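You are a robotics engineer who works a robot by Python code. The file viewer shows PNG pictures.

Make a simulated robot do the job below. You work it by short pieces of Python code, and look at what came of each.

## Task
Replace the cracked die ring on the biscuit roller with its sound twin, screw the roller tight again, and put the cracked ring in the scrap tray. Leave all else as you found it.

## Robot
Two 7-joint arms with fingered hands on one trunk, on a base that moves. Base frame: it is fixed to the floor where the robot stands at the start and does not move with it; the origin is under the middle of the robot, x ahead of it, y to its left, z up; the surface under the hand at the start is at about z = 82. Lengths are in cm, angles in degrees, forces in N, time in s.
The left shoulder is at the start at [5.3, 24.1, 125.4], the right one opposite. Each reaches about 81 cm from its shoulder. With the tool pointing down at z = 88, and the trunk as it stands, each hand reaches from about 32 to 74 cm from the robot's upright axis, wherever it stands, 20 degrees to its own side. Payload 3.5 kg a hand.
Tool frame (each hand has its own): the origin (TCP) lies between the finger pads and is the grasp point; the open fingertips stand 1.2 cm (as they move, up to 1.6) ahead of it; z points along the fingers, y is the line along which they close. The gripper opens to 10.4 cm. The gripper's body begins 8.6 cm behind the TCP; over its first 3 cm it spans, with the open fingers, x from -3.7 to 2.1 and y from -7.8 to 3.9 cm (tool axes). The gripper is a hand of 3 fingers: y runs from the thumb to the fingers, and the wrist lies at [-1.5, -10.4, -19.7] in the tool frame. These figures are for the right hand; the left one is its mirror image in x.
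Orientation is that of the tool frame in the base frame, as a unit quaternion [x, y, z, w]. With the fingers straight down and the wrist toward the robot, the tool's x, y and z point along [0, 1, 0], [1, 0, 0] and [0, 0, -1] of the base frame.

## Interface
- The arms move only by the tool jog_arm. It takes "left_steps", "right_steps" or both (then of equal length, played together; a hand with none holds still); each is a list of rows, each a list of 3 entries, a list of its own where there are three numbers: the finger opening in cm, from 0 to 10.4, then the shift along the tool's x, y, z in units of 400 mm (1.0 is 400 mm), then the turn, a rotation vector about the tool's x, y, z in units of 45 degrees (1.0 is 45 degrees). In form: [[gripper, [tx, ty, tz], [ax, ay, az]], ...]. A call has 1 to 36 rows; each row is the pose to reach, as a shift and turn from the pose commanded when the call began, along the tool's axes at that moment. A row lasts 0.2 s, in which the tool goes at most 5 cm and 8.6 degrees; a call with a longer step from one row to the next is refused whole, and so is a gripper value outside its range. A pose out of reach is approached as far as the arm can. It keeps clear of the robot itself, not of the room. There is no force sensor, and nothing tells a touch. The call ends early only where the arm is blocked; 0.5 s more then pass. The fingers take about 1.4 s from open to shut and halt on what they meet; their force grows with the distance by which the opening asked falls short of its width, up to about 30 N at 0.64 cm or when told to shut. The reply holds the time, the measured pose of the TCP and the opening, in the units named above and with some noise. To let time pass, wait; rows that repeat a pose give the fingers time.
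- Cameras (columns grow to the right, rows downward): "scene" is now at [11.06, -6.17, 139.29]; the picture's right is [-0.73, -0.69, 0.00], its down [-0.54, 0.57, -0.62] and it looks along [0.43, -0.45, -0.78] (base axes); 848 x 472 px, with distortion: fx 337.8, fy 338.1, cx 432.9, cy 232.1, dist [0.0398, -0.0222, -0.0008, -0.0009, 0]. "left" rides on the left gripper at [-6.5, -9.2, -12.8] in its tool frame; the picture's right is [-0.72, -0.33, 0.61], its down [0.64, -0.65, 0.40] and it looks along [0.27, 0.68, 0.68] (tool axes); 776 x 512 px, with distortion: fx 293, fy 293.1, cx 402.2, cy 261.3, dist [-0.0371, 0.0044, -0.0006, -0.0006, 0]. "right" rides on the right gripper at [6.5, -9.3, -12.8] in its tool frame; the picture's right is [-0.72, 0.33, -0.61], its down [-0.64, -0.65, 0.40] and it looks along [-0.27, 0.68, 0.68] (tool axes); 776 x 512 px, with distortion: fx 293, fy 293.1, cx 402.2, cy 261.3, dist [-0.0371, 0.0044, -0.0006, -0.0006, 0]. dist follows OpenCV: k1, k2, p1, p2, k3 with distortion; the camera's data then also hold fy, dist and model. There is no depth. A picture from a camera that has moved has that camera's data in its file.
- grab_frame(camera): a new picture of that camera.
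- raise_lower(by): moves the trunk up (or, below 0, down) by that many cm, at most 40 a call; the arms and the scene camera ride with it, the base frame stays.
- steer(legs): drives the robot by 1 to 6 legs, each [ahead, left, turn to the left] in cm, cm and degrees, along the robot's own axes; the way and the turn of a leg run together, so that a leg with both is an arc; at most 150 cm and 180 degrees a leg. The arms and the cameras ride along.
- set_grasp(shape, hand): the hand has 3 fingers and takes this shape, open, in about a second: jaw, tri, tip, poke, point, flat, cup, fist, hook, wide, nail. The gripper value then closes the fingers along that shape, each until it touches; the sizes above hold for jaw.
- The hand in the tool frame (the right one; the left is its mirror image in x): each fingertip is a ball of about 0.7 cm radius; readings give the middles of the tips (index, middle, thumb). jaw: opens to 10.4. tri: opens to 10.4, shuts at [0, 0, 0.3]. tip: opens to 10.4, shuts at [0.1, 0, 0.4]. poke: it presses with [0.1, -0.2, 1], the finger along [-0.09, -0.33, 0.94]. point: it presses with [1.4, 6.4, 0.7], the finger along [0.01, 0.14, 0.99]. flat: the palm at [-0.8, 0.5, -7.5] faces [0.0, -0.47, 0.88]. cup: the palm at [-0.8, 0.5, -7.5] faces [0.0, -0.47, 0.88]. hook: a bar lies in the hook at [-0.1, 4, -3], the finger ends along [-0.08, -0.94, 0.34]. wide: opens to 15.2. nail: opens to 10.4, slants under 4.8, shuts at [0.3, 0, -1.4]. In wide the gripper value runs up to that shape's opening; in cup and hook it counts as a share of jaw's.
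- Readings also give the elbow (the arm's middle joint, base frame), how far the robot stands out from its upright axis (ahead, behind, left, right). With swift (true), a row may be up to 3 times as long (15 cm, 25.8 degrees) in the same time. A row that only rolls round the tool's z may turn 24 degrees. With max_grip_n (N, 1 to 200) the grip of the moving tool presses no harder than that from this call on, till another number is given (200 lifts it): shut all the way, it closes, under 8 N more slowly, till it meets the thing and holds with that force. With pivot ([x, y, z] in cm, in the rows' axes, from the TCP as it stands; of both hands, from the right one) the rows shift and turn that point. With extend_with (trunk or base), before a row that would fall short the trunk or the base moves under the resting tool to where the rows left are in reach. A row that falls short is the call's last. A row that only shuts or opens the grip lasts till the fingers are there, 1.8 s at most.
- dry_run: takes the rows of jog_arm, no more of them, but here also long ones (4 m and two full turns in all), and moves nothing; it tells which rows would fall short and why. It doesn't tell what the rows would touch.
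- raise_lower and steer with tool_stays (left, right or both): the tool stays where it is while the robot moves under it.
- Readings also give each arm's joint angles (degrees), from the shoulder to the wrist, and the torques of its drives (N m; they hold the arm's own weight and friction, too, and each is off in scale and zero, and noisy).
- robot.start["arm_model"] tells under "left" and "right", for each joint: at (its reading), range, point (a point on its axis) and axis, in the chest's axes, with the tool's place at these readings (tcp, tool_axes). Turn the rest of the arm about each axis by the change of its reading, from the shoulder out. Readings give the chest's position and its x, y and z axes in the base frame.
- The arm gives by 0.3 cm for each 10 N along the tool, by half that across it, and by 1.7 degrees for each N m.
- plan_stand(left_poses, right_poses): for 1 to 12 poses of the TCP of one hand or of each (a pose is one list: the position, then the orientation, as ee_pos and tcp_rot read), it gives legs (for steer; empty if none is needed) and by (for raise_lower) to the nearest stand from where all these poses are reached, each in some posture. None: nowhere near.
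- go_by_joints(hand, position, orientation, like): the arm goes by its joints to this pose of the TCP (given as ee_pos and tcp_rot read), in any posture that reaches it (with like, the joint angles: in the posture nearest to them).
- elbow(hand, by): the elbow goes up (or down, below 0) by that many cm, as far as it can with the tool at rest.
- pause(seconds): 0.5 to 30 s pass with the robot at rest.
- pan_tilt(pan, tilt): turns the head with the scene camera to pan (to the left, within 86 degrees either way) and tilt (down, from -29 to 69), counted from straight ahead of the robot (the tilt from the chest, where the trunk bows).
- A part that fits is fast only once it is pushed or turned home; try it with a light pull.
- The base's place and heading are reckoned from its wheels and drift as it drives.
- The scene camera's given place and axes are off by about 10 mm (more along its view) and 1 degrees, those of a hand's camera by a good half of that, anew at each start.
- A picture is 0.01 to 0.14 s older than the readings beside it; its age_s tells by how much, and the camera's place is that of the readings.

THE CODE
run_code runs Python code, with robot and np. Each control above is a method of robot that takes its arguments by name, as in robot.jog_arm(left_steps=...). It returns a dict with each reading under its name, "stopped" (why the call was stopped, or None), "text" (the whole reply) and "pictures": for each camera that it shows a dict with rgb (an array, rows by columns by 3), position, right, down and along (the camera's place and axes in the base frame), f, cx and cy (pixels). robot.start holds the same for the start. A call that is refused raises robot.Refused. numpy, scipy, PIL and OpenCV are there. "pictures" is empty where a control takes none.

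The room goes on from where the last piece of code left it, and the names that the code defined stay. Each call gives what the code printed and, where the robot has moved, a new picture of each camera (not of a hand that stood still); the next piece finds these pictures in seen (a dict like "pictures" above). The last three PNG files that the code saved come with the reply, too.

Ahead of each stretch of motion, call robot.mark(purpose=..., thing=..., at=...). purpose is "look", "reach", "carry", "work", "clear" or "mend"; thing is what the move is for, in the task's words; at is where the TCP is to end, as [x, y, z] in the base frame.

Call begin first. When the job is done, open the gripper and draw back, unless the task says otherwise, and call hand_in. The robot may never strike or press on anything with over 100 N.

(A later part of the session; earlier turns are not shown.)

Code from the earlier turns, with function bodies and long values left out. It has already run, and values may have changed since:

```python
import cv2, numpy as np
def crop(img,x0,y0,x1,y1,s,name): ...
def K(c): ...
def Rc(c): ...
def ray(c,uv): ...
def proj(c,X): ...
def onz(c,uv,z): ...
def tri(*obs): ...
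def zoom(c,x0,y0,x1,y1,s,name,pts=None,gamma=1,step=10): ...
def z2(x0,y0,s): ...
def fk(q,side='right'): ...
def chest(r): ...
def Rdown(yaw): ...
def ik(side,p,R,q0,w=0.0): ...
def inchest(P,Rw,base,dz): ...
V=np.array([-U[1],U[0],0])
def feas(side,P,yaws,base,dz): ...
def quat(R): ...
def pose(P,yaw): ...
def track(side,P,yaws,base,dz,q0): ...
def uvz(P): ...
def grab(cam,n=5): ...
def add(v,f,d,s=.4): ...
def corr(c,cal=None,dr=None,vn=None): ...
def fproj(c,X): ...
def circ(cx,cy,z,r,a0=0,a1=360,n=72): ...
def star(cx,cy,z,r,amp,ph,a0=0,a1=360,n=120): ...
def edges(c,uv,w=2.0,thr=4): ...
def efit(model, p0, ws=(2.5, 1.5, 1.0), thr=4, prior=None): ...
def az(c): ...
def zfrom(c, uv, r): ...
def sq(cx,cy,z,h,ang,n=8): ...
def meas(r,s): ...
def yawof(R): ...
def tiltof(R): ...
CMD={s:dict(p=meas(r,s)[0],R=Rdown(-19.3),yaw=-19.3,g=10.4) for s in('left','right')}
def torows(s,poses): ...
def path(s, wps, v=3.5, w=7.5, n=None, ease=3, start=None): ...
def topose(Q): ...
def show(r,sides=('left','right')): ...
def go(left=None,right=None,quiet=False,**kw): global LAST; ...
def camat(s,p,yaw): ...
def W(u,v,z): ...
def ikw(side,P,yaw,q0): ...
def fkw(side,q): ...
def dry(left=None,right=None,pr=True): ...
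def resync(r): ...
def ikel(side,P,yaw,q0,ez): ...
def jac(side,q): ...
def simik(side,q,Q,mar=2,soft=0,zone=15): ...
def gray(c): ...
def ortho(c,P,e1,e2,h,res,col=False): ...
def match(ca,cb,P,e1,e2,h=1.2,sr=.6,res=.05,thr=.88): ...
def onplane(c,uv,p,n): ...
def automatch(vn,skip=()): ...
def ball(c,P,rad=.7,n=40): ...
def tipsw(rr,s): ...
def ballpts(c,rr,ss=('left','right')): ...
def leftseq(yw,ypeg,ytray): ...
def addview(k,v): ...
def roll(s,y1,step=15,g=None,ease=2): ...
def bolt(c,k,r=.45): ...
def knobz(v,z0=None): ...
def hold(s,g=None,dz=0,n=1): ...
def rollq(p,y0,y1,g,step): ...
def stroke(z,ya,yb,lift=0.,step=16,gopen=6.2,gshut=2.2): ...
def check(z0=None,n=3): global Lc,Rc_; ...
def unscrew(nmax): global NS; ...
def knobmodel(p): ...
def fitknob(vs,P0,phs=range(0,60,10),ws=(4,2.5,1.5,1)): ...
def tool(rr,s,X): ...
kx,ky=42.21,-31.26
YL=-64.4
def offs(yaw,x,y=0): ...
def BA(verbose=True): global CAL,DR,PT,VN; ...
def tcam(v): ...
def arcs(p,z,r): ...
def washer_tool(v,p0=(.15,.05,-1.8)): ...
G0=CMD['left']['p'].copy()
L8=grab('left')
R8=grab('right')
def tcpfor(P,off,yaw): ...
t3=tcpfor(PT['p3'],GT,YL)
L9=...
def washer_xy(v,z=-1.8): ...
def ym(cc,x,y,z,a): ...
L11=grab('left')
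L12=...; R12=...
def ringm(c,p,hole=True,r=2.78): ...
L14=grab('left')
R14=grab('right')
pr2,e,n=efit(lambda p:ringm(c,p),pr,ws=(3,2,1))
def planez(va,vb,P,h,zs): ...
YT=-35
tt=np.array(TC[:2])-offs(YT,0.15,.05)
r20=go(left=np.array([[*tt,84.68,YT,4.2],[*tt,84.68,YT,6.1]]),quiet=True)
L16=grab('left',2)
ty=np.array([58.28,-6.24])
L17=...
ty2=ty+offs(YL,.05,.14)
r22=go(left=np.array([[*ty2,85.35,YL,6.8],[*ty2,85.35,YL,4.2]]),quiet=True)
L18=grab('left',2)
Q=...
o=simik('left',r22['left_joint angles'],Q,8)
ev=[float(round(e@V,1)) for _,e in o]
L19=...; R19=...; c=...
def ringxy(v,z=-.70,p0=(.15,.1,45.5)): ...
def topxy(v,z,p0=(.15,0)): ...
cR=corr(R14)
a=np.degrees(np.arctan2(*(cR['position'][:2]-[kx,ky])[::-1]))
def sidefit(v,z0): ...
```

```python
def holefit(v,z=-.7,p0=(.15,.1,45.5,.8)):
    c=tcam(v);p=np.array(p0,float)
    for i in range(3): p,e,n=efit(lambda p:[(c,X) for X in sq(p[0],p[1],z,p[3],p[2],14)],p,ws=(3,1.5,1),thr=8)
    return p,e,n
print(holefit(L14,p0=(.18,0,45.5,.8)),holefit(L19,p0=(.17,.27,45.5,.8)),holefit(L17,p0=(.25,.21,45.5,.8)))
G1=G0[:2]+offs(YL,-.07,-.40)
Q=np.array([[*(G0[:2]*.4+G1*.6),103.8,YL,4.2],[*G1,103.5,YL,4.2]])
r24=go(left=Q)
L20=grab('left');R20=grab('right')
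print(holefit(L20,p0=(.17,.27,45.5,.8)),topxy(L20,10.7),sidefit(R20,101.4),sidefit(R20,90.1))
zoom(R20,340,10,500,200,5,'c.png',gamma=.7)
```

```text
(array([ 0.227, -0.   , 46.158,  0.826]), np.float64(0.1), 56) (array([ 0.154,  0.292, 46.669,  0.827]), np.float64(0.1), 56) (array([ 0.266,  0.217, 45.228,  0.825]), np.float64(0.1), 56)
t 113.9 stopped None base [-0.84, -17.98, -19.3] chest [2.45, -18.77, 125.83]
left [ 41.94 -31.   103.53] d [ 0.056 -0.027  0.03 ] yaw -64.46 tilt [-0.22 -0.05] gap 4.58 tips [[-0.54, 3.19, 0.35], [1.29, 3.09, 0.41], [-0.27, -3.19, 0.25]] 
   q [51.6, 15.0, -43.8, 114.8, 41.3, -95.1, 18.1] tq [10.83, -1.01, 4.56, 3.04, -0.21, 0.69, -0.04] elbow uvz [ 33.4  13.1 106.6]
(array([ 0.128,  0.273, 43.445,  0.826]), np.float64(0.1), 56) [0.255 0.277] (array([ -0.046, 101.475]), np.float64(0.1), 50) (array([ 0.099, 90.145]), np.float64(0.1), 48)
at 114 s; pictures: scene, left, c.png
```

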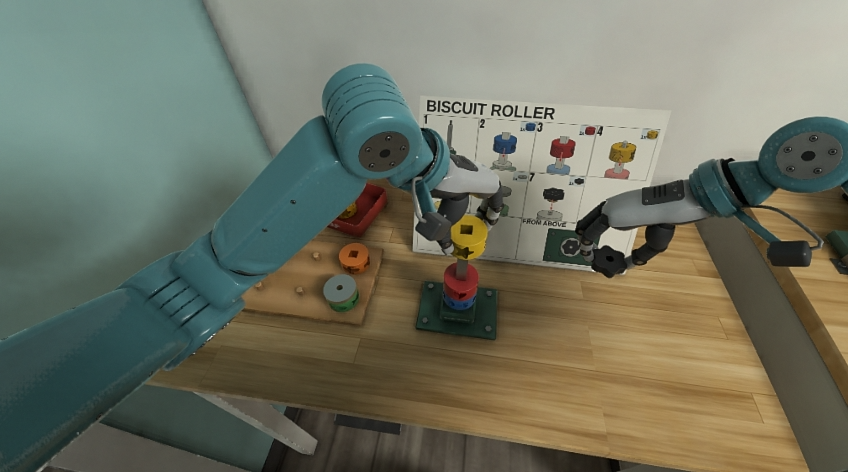

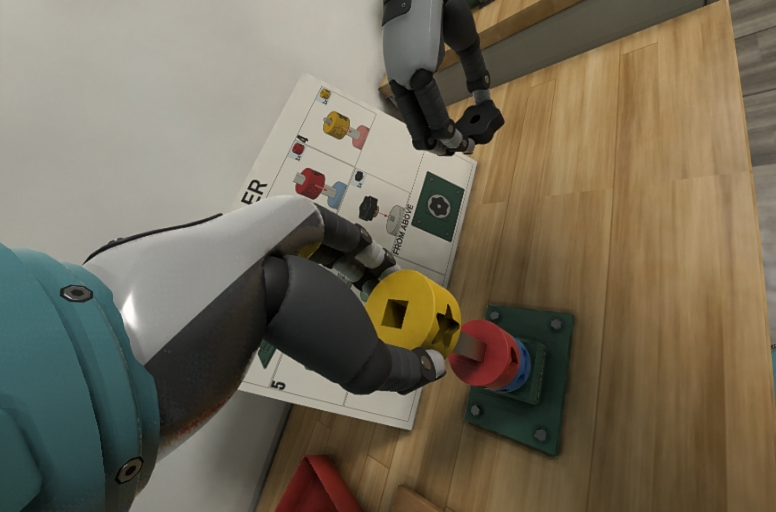

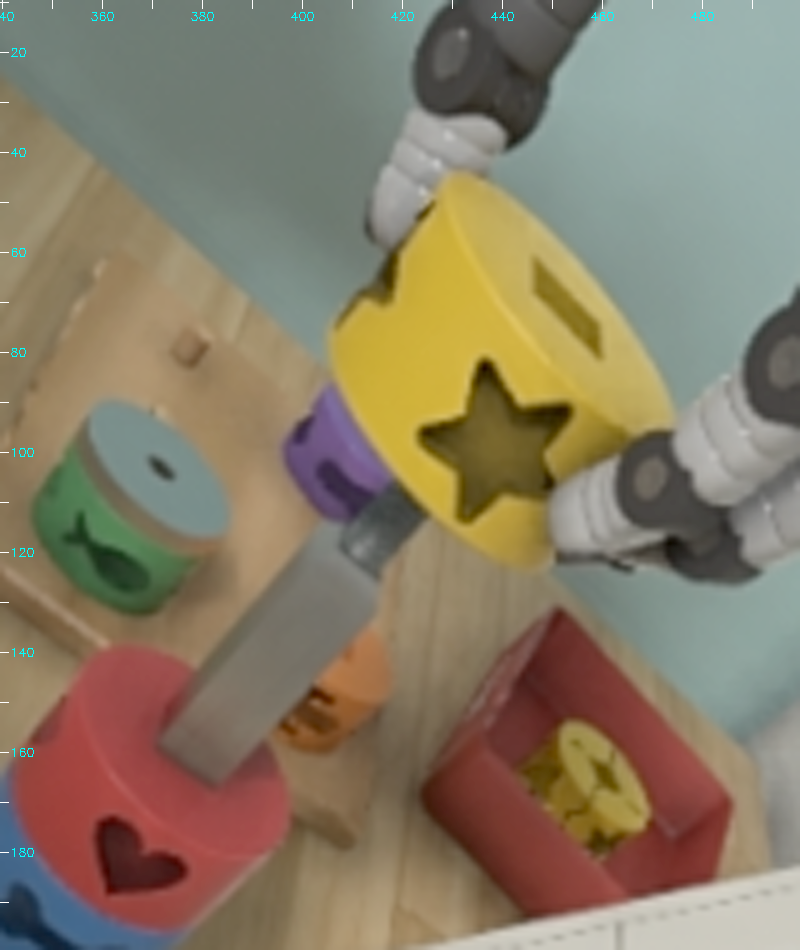

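```python
G2=G1+offs(YL,.11,.04);Y2=YL-1.2
Q=path('left',[[*G2,102.6,Y2,4.2],[*G2,101.35,Y2,4.2]],v=.6,ease=2)
r25=go(left=Q)
L21=grab('left');R21=grab('right')
print(holefit(L21,p0=(.13,.27,44.5,.8)),topxy(L21,8.55,(.2,.2)),sidefit(R21,99.3),sidefit(R21,90.1))
zoom(L21,340,250,520,430,5,'b.png',gamma=.8);zoom(R21,340,10,500,200,5,'c.png',gamma=.7)
```

```text
t 115.2 stopped None base [-0.84, -17.98, -19.3] chest [2.45, -18.76, 125.83]
left [ 42.25 -30.94 101.22] d [ 0.25   0.021 -0.13 ] yaw -65.29 tilt [-0.11 -0.02] gap 4.59 tips [[-0.54, 3.19, 0.35], [1.12, 3.09, 0.43], [0.05, -3.17, 0.25]] 
   q [49.0, 16.3, -44.7, 113.9, 40.3, -91.5, 15.9] tq [10.77, -1.14, 4.32, 3.15, -0.24, 0.85, -0.11] elbow uvz [ 32.5  13.7 105.6]
(array([ 0.185,  0.271, 46.186,  0.822]), np.float64(0.1), 56) [-0.001  0.376] (array([ 0.121, 99.34 ]), np.float64(0.1), 50) (array([ 0.103, 90.132]), np.float64(0.09), 48)
at 115 s; pictures: scene, left, b.png, c.png
```

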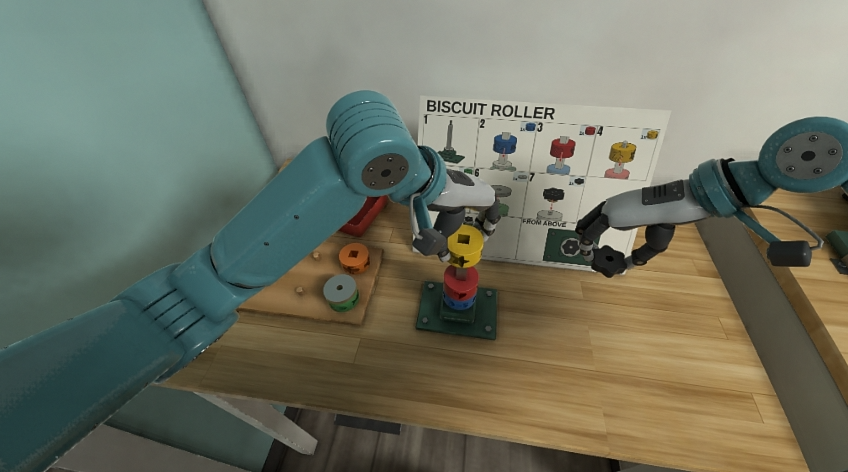

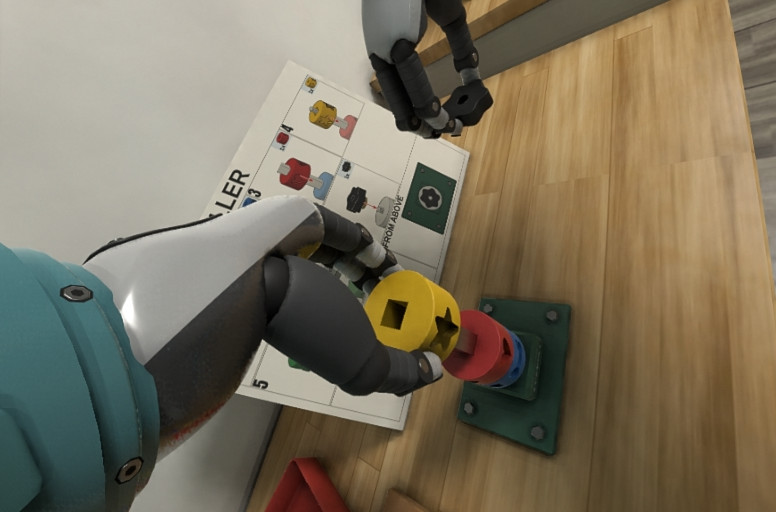

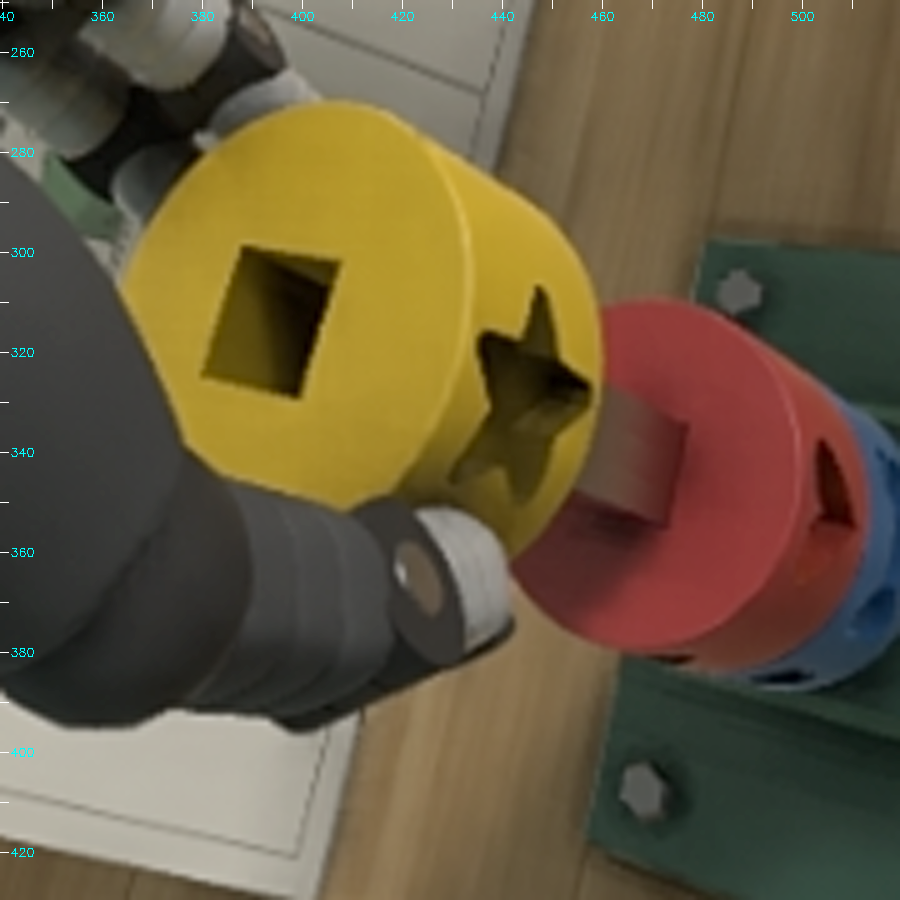

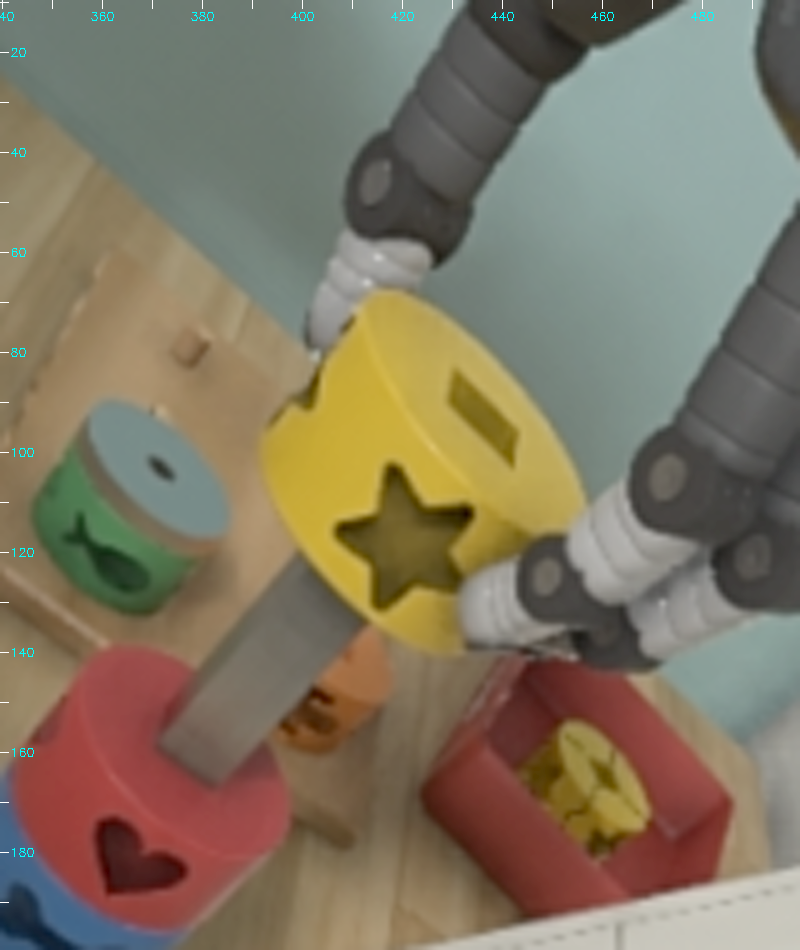

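```python
G3=G2+offs(YL,-.11,.13)
Q=np.array([[*G3,101.25,YL,4.2],[*G3,101.0,YL,4.2],[*G3,100.7,YL,4.2],[*G3,100.4,YL,4.2],[*G3,100.15,YL,4.2]])
r26=go(left=Q)
L22=grab('left');R22=grab('right')
print(holefit(L22,p0=(.13,.27,44.5,.8)),topxy(L22,7.35,(.2,.2)),sidefit(R22,98.2),sidefit(R22,90.1))
zoom(L22,340,250,520,430,5,'b.png',gamma=.8);zoom(R22,340,10,500,200,5,'c.png',gamma=.7)
```

```text
t 116.5 stopped None base [-0.84, -17.98, -19.3] chest [2.45, -18.77, 125.83]
left [ 42.12 -31.06 100.09] d [ 0.163  0.066 -0.06 ] yaw -64.35 tilt [0. 0.] gap 4.59 tips [[-0.54, 3.19, 0.35], [1.12, 3.09, 0.43], [0.05, -3.17, 0.25]] 
   q [47.6, 16.4, -45.6, 113.7, 38.3, -90.2, 16.6] tq [10.74, -1.78, 4.2, 3.32, -0.21, 0.83, -0.12] elbow uvz [ 31.8  13.7 105.2]
(array([ 0.183,  0.27 , 46.35 ,  0.823]), np.float64(0.1), 56) [0.127 0.251] (array([ 0.095, 98.109]), np.float64(0.1), 47) (array([ 0.098, 90.141]), np.float64(0.1), 48)
at 116 s; pictures: scene, left, b.png, c.png
```

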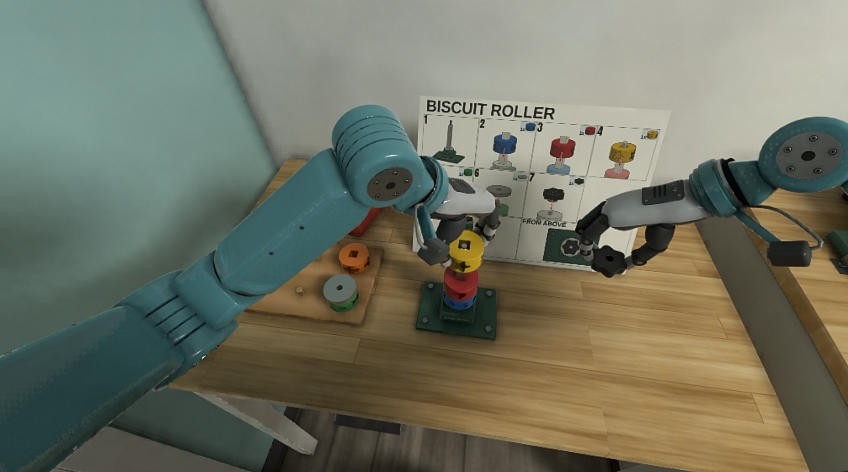

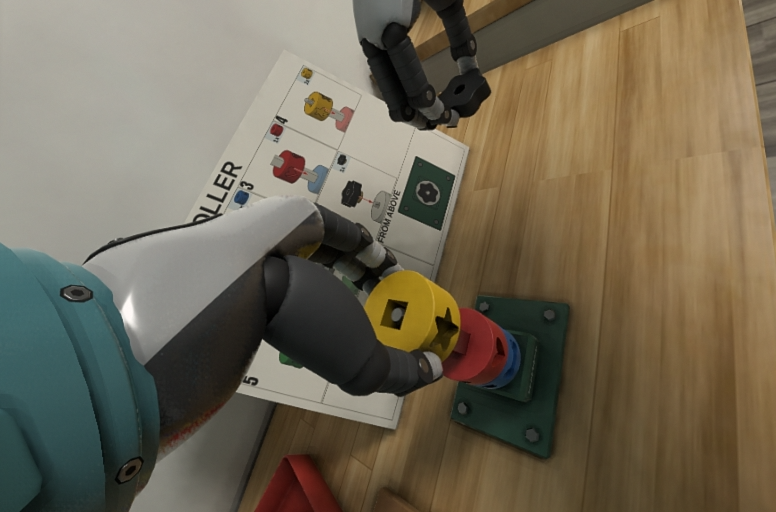

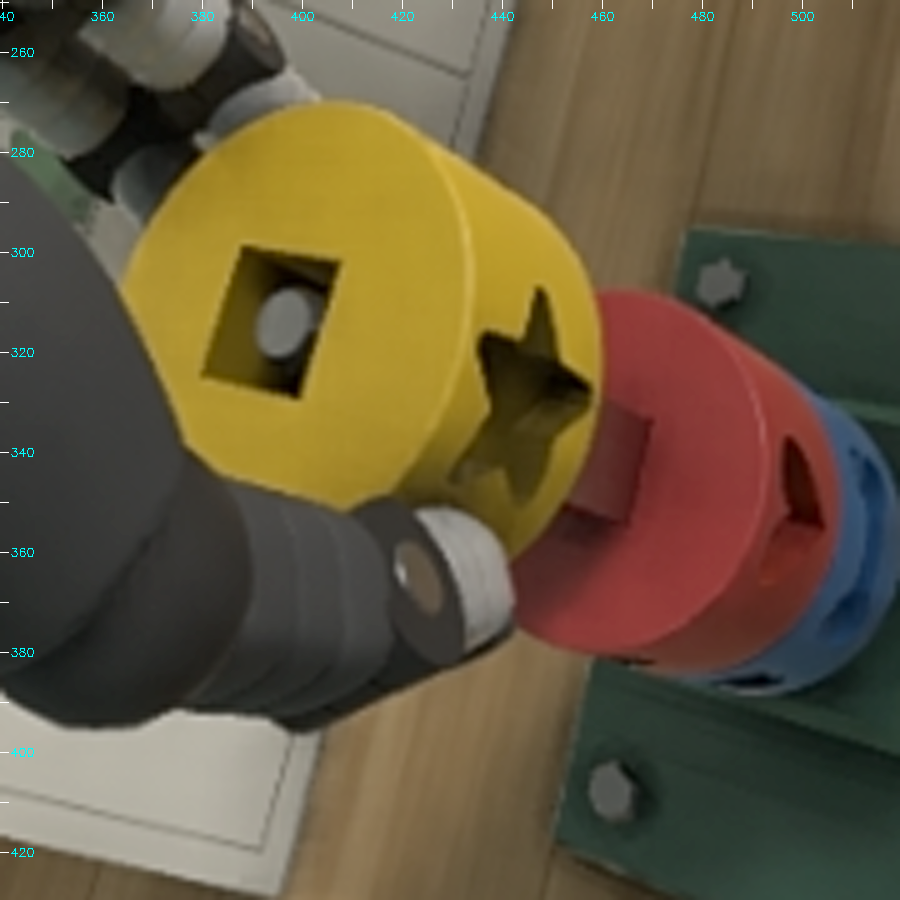

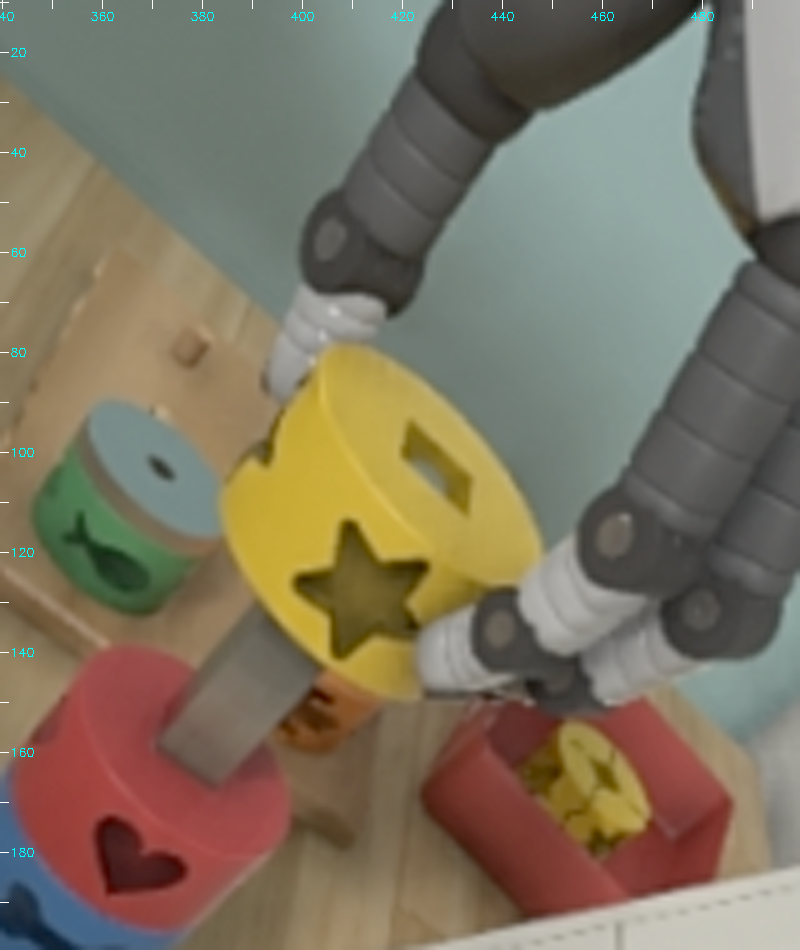

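```python
Q=path('left',[[*G3,94.95,YL,4.2]],v=.8,ease=2)
r27=go(left=Q)
L23=grab('left');R23=grab('right')
print(holefit(L23,p0=(.13,.27,44.5,.8)),sidefit(R23,93.1),sidefit(R12,93.1))
zoom(L23,340,250,520,430,5,'b.png',gamma=.8);zoom(R23,330,60,480,220,6,'c.png',gamma=.7)
```

```text
t 118.5 stopped None base [-0.84, -17.97, -19.3] chest [2.44, -18.76, 125.83]
left [ 42.06 -31.06  95.12] d [0.103 0.066 0.17 ] yaw -64.35 tilt [ 0.03 -0.11] gap 4.55 tips [[-0.54, 3.19, 0.35], [1.12, 3.09, 0.43], [-0.09, -3.24, 0.29]] 
   q [42.3, 17.9, -48.0, 110.9, 34.5, -82.6, 14.3] tq [9.03, -1.12, 4.02, 2.71, -0.09, 0.56, -0.11] elbow uvz [ 29.6  14.7 103.5]
(array([ 0.094,  0.467, 47.127,  0.916]), np.float64(0.15), 31) (array([ 0.077, 93.096]), np.float64(0.09), 45) (array([ 0.084, 93.099]), np.float64(0.09), 47)
at 118 s; pictures: scene, left, b.png, c.png
```

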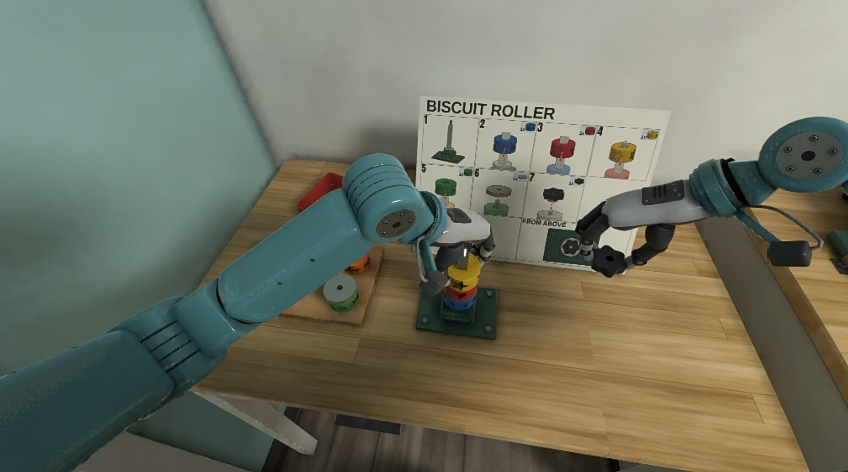

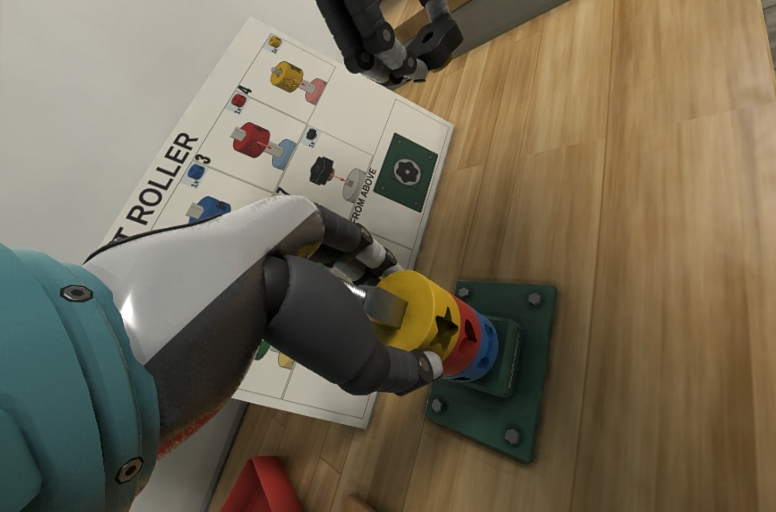

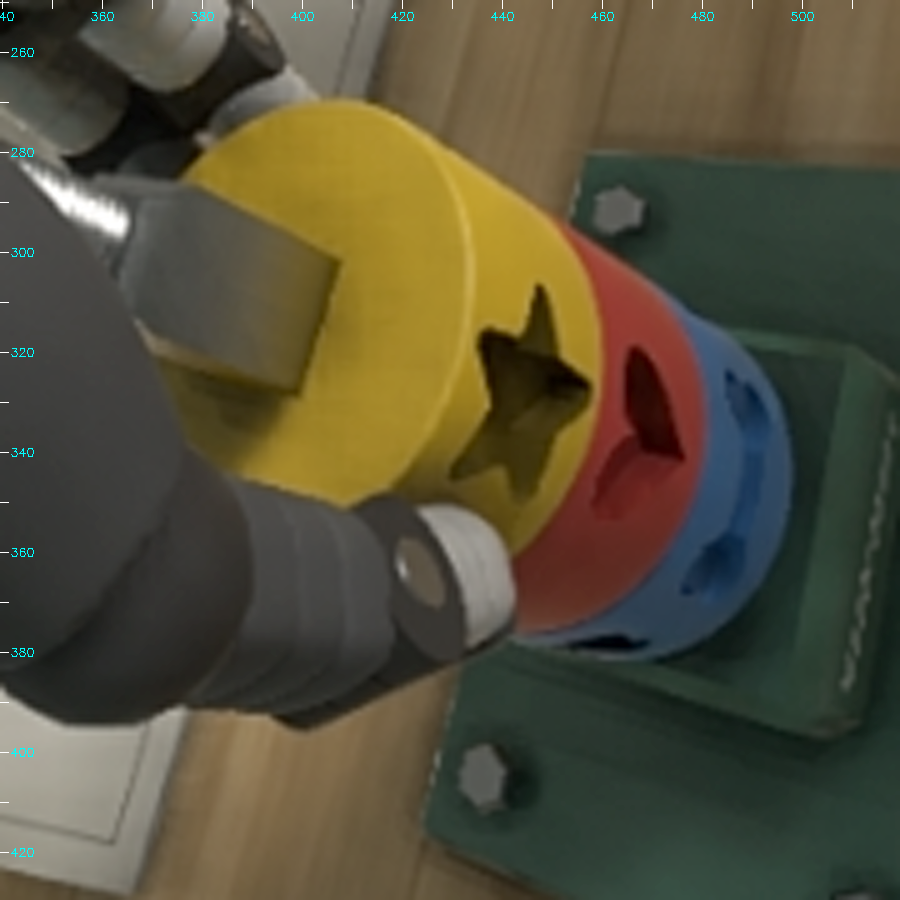

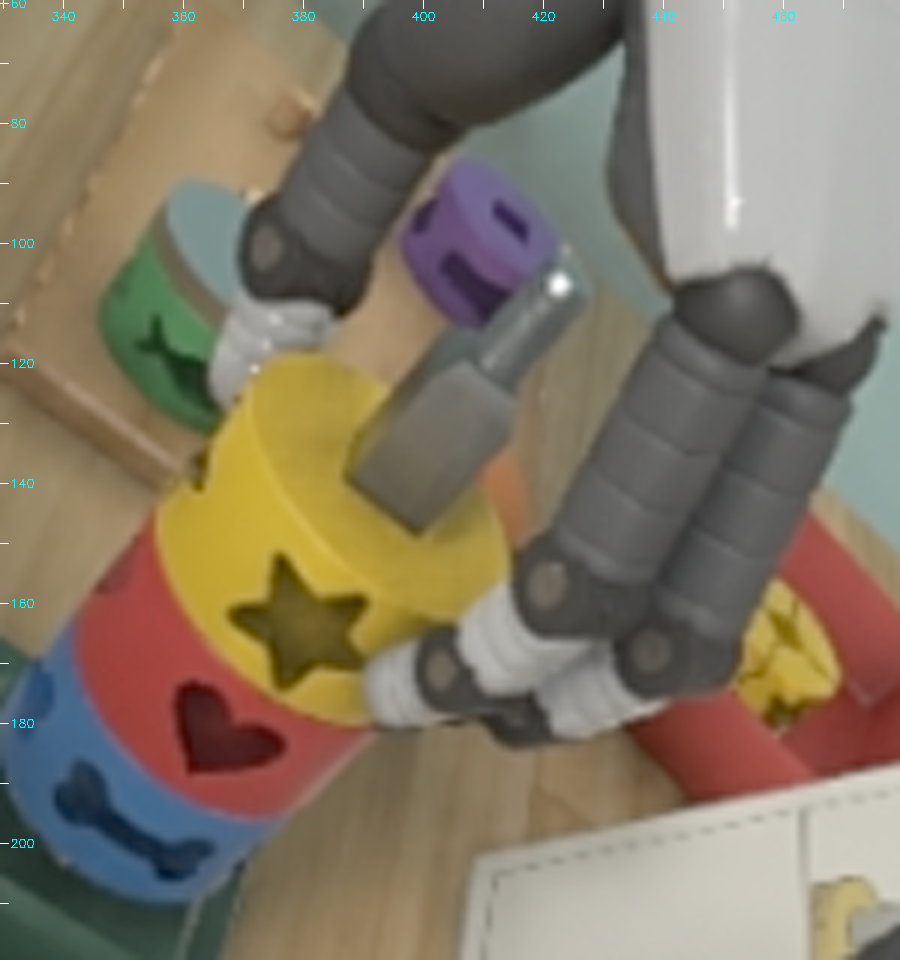

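```python
robot.mark(purpose="clear",thing="sound yellow die ring on the shaft",at=[G3[0],G3[1],102.5])
r28=go(left=hold('left',g=7.6),quiet=True)
Q=path('left',[[*G3,101.3,YL,7.6],[43,-27.5,103,YL,7.6],[46.6,-16,96.5,YL,7.6],[*t3,89.5,YL,7.6],[*t3,85.12,YL,7.6]],v=[1.8,2.5,3.5,3,1.4],ease=2)
o=simik('left',r28['left_joint angles'],Q,8);ev=[float(round(e@V,1)) for _,e in o];print(len(Q),ev,o[-1][0].round(0));print(Q[:9].round(1))
if max(ev)<28.5:
    robot.mark(purpose="reach",thing="green die ring with the washer on it",at=Q[-1,:3].tolist())
    r29=go(left=Q)
    L24=grab('left');print(washer_xy(L24),washer_xy(L11))
    zoom(L24,310,220,520,430,5,'a.png',gamma=.7)
```

```text
17 [14.2, 14.0, 13.8, 13.5, 14.4, 16.2, 18.9, 21.4, 23.5, 25.4, 26.7, 27.6, 28.0, 27.8, 27.5, 27.2, 27.0] [ 18.  44. -28. 108.  54. -60. -15.]
[[ 42.  -31.1  95.8 -64.4   7.6]
 [ 42.  -31.1  97.5 -64.4   7.6]
 [ 42.  -31.1  99.3 -64.4   7.6]
 [ 42.  -31.1 101.  -64.4   7.6]
 [ 42.4 -29.7 102.5 -64.4   7.6]
 [ 43.  -27.5 103.  -64.4   7.6]
 [ 44.  -24.4 102.2 -64.4   7.6]
 [ 44.9 -21.5 100.7 -64.4   7.6]
 [ 45.7 -18.9  98.9 -64.4   7.6]]
t 123.7 stopped None base [-0.84, -17.98, -19.3] chest [2.45, -18.77, 125.78]
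left [ 47.84 -11.34  85.25] d [-0.053 -0.282  0.13 ] yaw -64.35 tilt [ 0.03 -0.11] gap 7.93 tips [[-0.62, 4.52, 0.37], [1.07, 4.52, 0.36], [0.05, -4.73, 0.3]] 
   q [18.0, 43.2, -27.4, 107.9, 53.3, -60.4, -14.8] tq [6.85, 5.18, 4.73, 3.88, 0.09, 0.61, -0.03] elbow uvz [ 17.8  27.  103.8]
(array([ 0.253, -0.078,  2.8  ]), array([ 0.243, -0.069,  0.532]), array([ 0.296, -0.006])) (array([0.246, 0.137, 2.816]), array([0.228, 0.135, 0.532]), array([0.256, 0.19 ]))
at 124 s; pictures: scene, left, a.png
```

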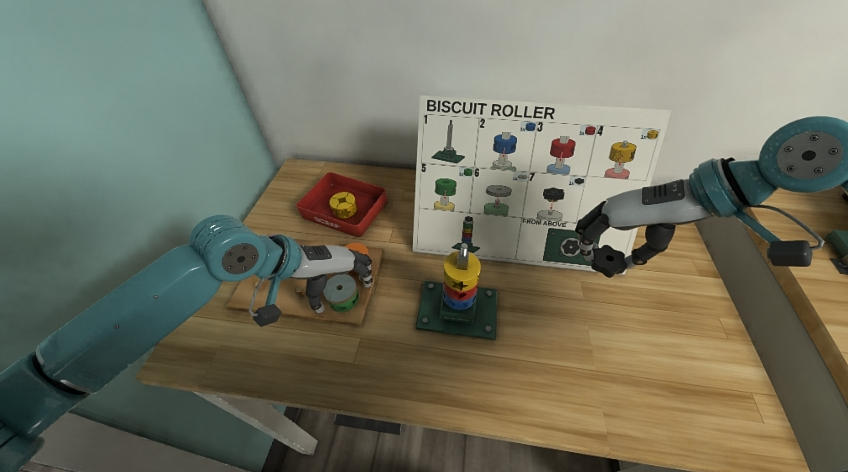

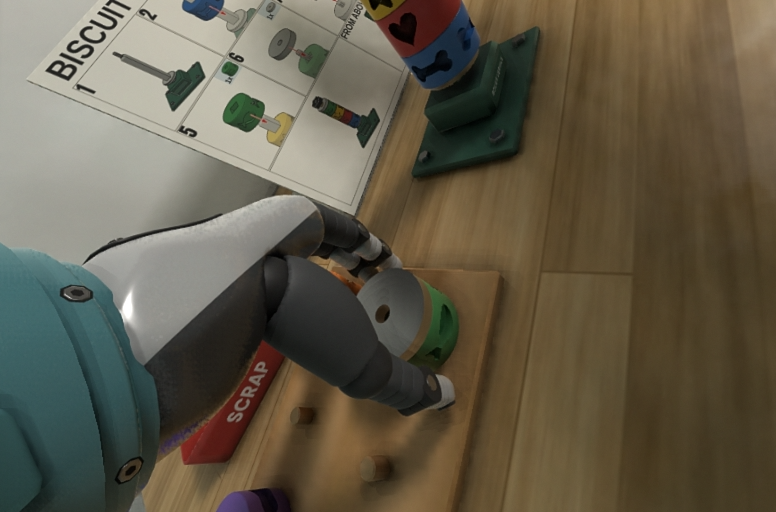

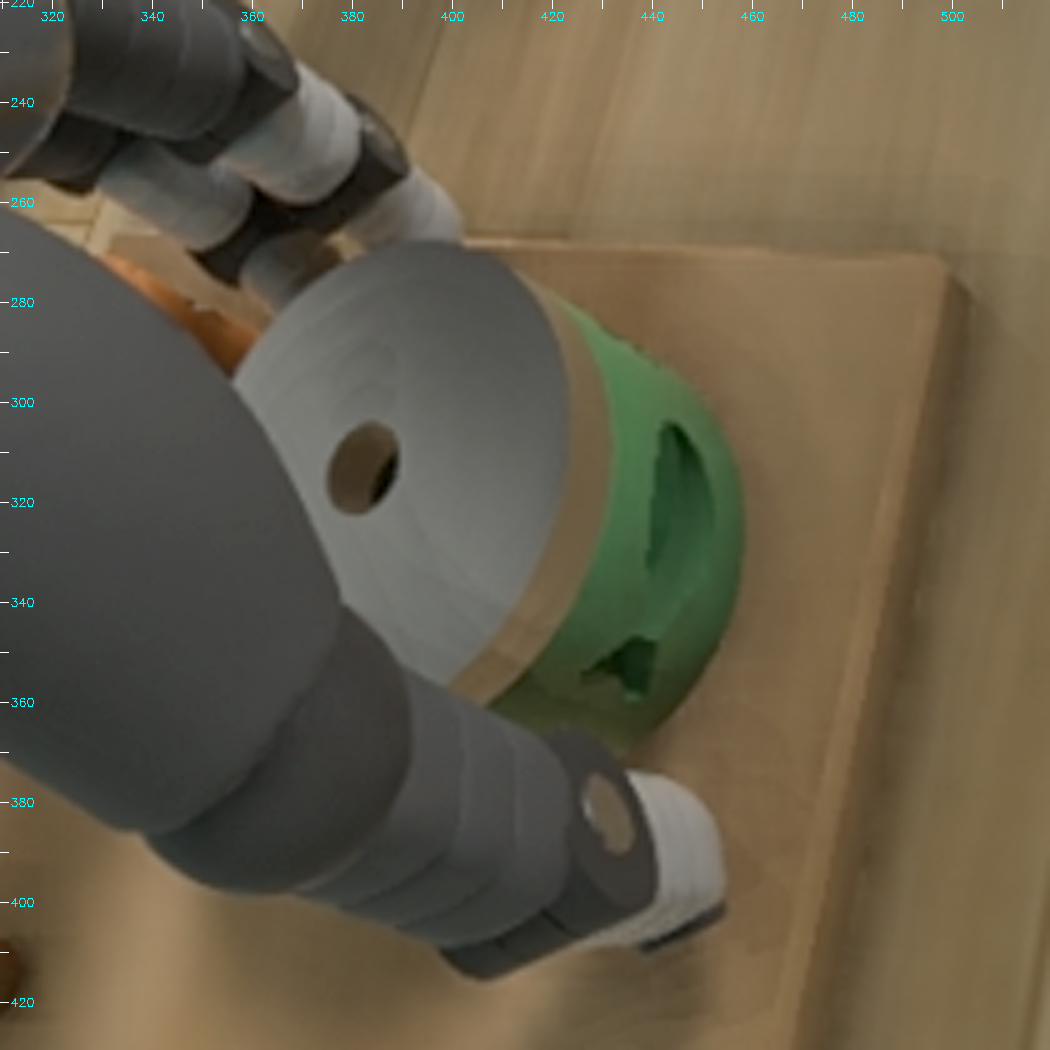

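```python
t4=t3+offs(YL,.04,-.19)
r30=go(left=np.array([[*t4,85.12,YL,g] for g in(6.8,6.1,5.6,5.1,4.2)]),quiet=True)
L25=grab('left');print(washer_xy(L25),r30['left_finger_gap'],r30['left_fingertips'])
Q=path('left',[[*t4,87.5,YL,4.2],[47.4,-13.5,95,YL,4.2],[44.3,-24,103,YL,4.2],[*(G3+offs(YL,0,.12)),103.7,YL,4.2]],v=[.9,2,2.2,2],ease=4)
o=simik('left',r30['left_joint angles'],Q,8);ev=[float(round(e@V,1)) for _,e in o];print(len(Q),ev)
if max(ev)<28.6 and 4.3<r30['left_finger_gap']<5.2:
    robot.mark(purpose="carry",thing="green die ring with washer onto the shaft",at=[G3[0],G3[1],98])
    r31=go(left=Q)
    L26=grab('left');R26=grab('right');print(washer_xy(L26),topxy(L26,7.9),washer_xy(L8),topxy(L8,8.2))
    zoom(L26,310,220,520,430,5,'a.png',gamma=.7);zoom(R26,350,10,500,190,6,'b.png',gamma=.7)
```

```text
(array([0.285, 0.317, 2.842]), array([0.263, 0.311, 0.534]), array([0.264, 0.346])) 4.61 [[-0.64, 3.22, 0.45], [1.07, 3.17, 0.33], [-0.06, -3.15, 0.4]]
20 [27.1, 27.2, 27.4, 27.6, 27.8, 27.7, 27.6, 27.2, 26.6, 25.7, 24.6, 23.3, 21.9, 20.3, 18.6, 17.1, 15.5, 14.3, 13.5, 13.1]
t 131.0 stopped None base [-0.84, -17.98, -19.3] chest [2.48, -18.77, 125.74]
left [ 42.07 -31.22 103.63] d [ 0.061  0.014 -0.07 ] yaw -64.35 tilt [0. 0.] gap 4.58 tips [[-0.64, 3.22, 0.45], [1.07, 3.17, 0.33], [-0.06, -3.15, 0.4]] 
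   q [52.5, 15.1, -44.3, 114.4, 41.7, -95.0, 18.7] tq [11.37, -1.13, 4.99, 3.25, -0.2, 1.02, -0.08] elbow uvz [ 33.6  13.2 106.9]
(array([0.272, 0.268, 2.833]), array([0.253, 0.265, 0.533]), array([0.256, 0.317])) [0.161 0.058] (array([0.2  , 0.017, 2.774]), array([0.172, 0.002, 0.52 ]), array([0.218, 0.119])) [-0.002 -0.028]
at 131 s; pictures: scene, left, a.png, b.png
```

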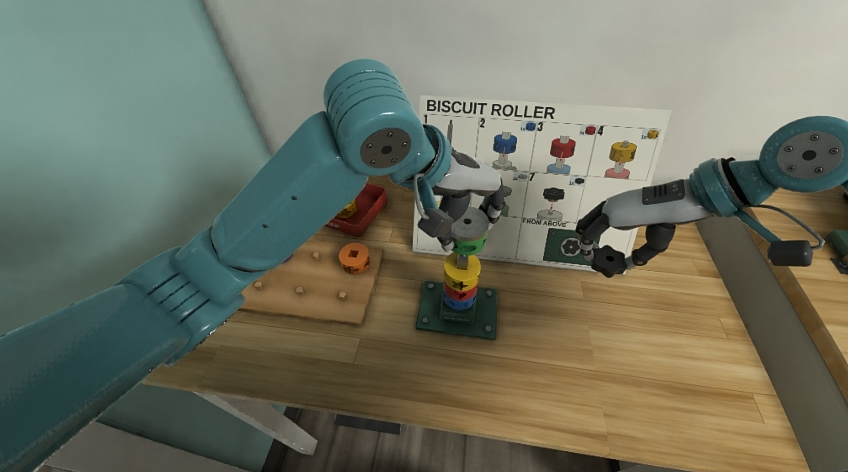

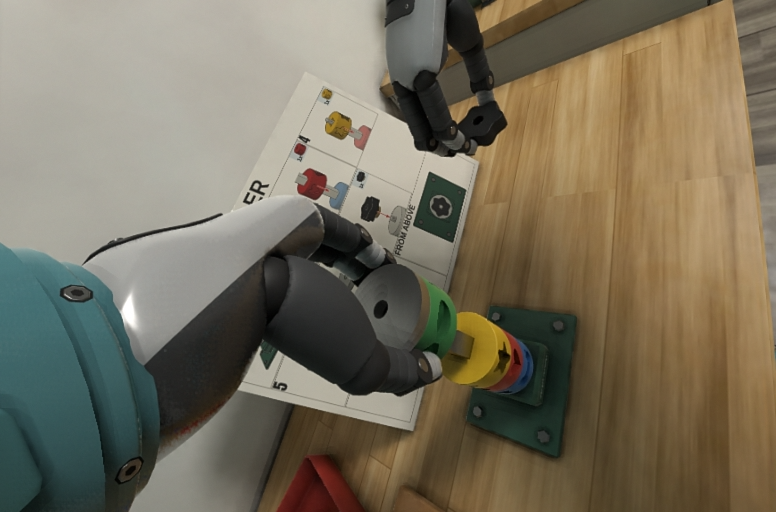

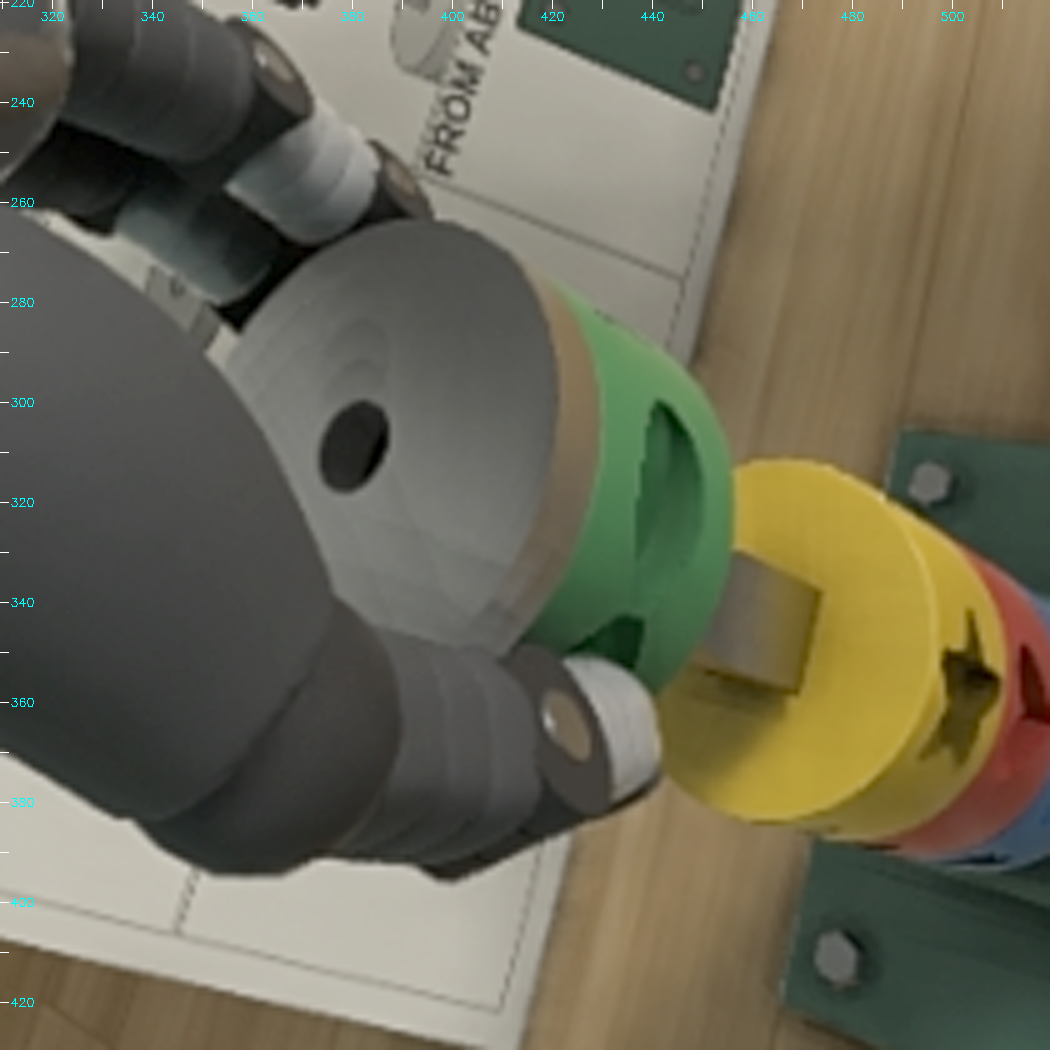

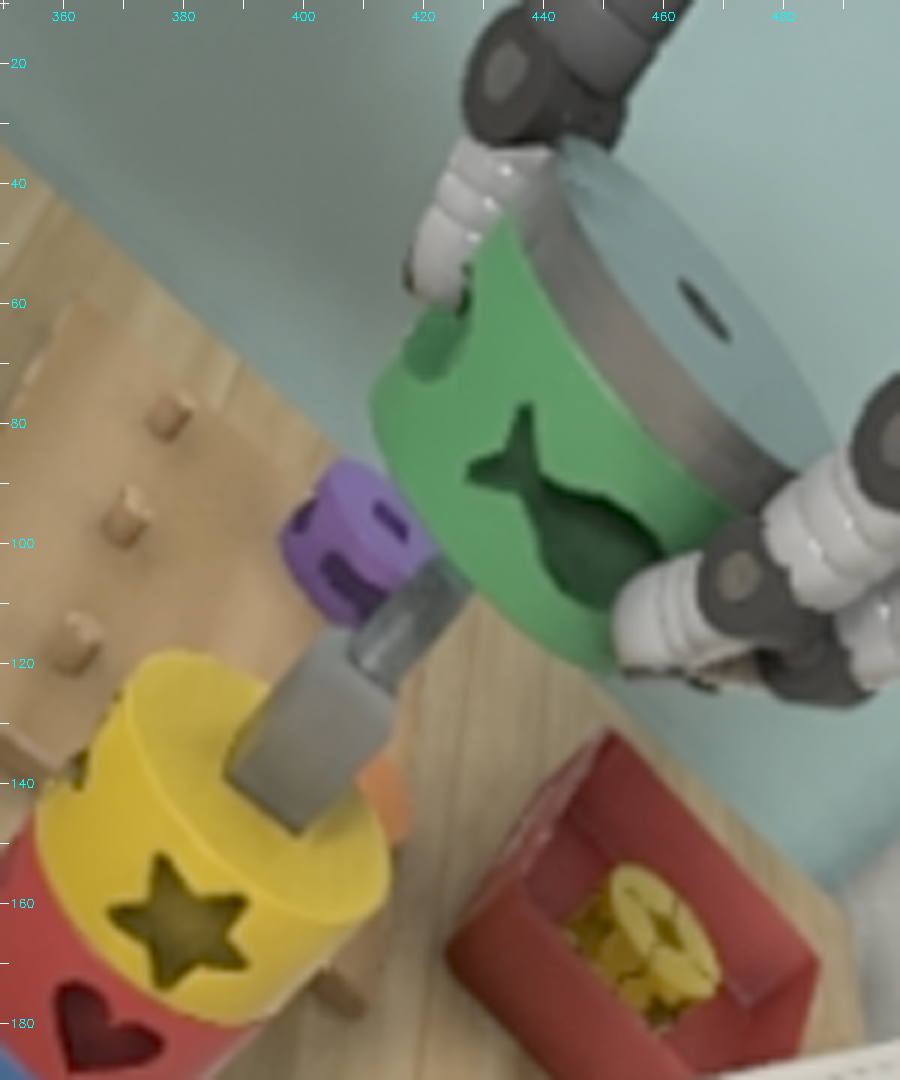

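```python
def pairfit(v):
    c=tcam(v)
    def m(p): return [(c,circ(p[0]+p[3],p[1]+p[4],p[2],2.785,20,250,n=110)),(c,circ(p[0]+p[3],p[1]+p[4],p[2],.525,n=40)),(c,circ(p[0],p[1],p[2]+3.85,2.78,150,255,n=50))]
    return efit(m,[.2,.15,-1.85,0,0],ws=(3,2,1),thr=6)
for v in(L8,L9,L11,L24,L26): print(pairfit(v))
for v,z in((R8,102.1),(R26,101.9)): print(sidefit(v,z),sidefit(v,z+3),sidefit(v,93.1))
```

```text
(array([ 0.225,  0.164, -1.699,  0.018, -0.066]), np.float64(0.18), 179)
(array([ 0.228,  0.179, -1.682,  0.006, -0.035]), np.float64(0.11), 174)
(array([ 0.21 ,  0.121, -1.904, -0.037, -0.074]), np.float64(0.1), 177)
(array([ 0.261, -0.043, -1.853, -0.044, -0.076]), np.float64(0.1), 176)
(array([ 0.193,  0.219, -1.96 , -0.031, -0.09 ]), np.float64(0.1), 177)
(array([  0.353, 102.122]), np.float64(0.11), 50) (array([  0.399, 105.099]), np.float64(0.09), 41) (array([ 0.084, 93.095]), np.float64(0.1), 49)
(array([  0.251, 101.911]), np.float64(0.1), 50) (array([  0.209, 104.884]), np.float64(0.12), 44) (array([ 0.05 , 93.106]), np.float64(0.09), 49)
at 131 s; pictures: none, as the robot has not moved
```

```python
G4=CMD['left']['p'][:2]+offs(YL,-.03,-.16)
Q=path('left',[[*G4,102.8,YL,4.2],[*G4,101.0,YL,4.2]],v=.7,ease=2)
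r32=go(left=Q)
L27=grab('left');R27=grab('right');print(pairfit(L27),topxy(L27,5.2,(.2,.2)),sidefit(R27,99.3),sidefit(R27,93.1))
zoom(L27,310,220,520,430,5,'a.png',gamma=.7);zoom(R27,350,10,500,190,6,'b.png',gamma=.7)
```

```text
t 132.6 stopped None base [-0.84, -17.98, -19.3] chest [2.48, -18.78, 125.74]
left [ 42.11 -31.09 100.99] d [ 0.197  0.013 -0.01 ] yaw -64.35 tilt [0. 0.] gap 4.58 tips [[-0.64, 3.22, 0.45], [1.07, 3.17, 0.33], [-0.06, -3.15, 0.4]] 
   q [49.3, 16.4, -45.6, 113.9, 39.6, -91.2, 17.5] tq [11.03, -1.16, 4.91, 3.47, -0.27, 1.0, -0.1] elbow uvz [ 32.5  13.9 105.6]
(array([ 0.198,  0.216, -1.956, -0.032, -0.084]), np.float64(0.11), 178) [0.195 0.16 ] (array([ 0.2  , 99.295]), np.float64(0.1), 49) (array([ 0.041, 93.116]), np.float64(0.11), 49)
at 133 s; pictures: scene, left, a.png, b.png
```

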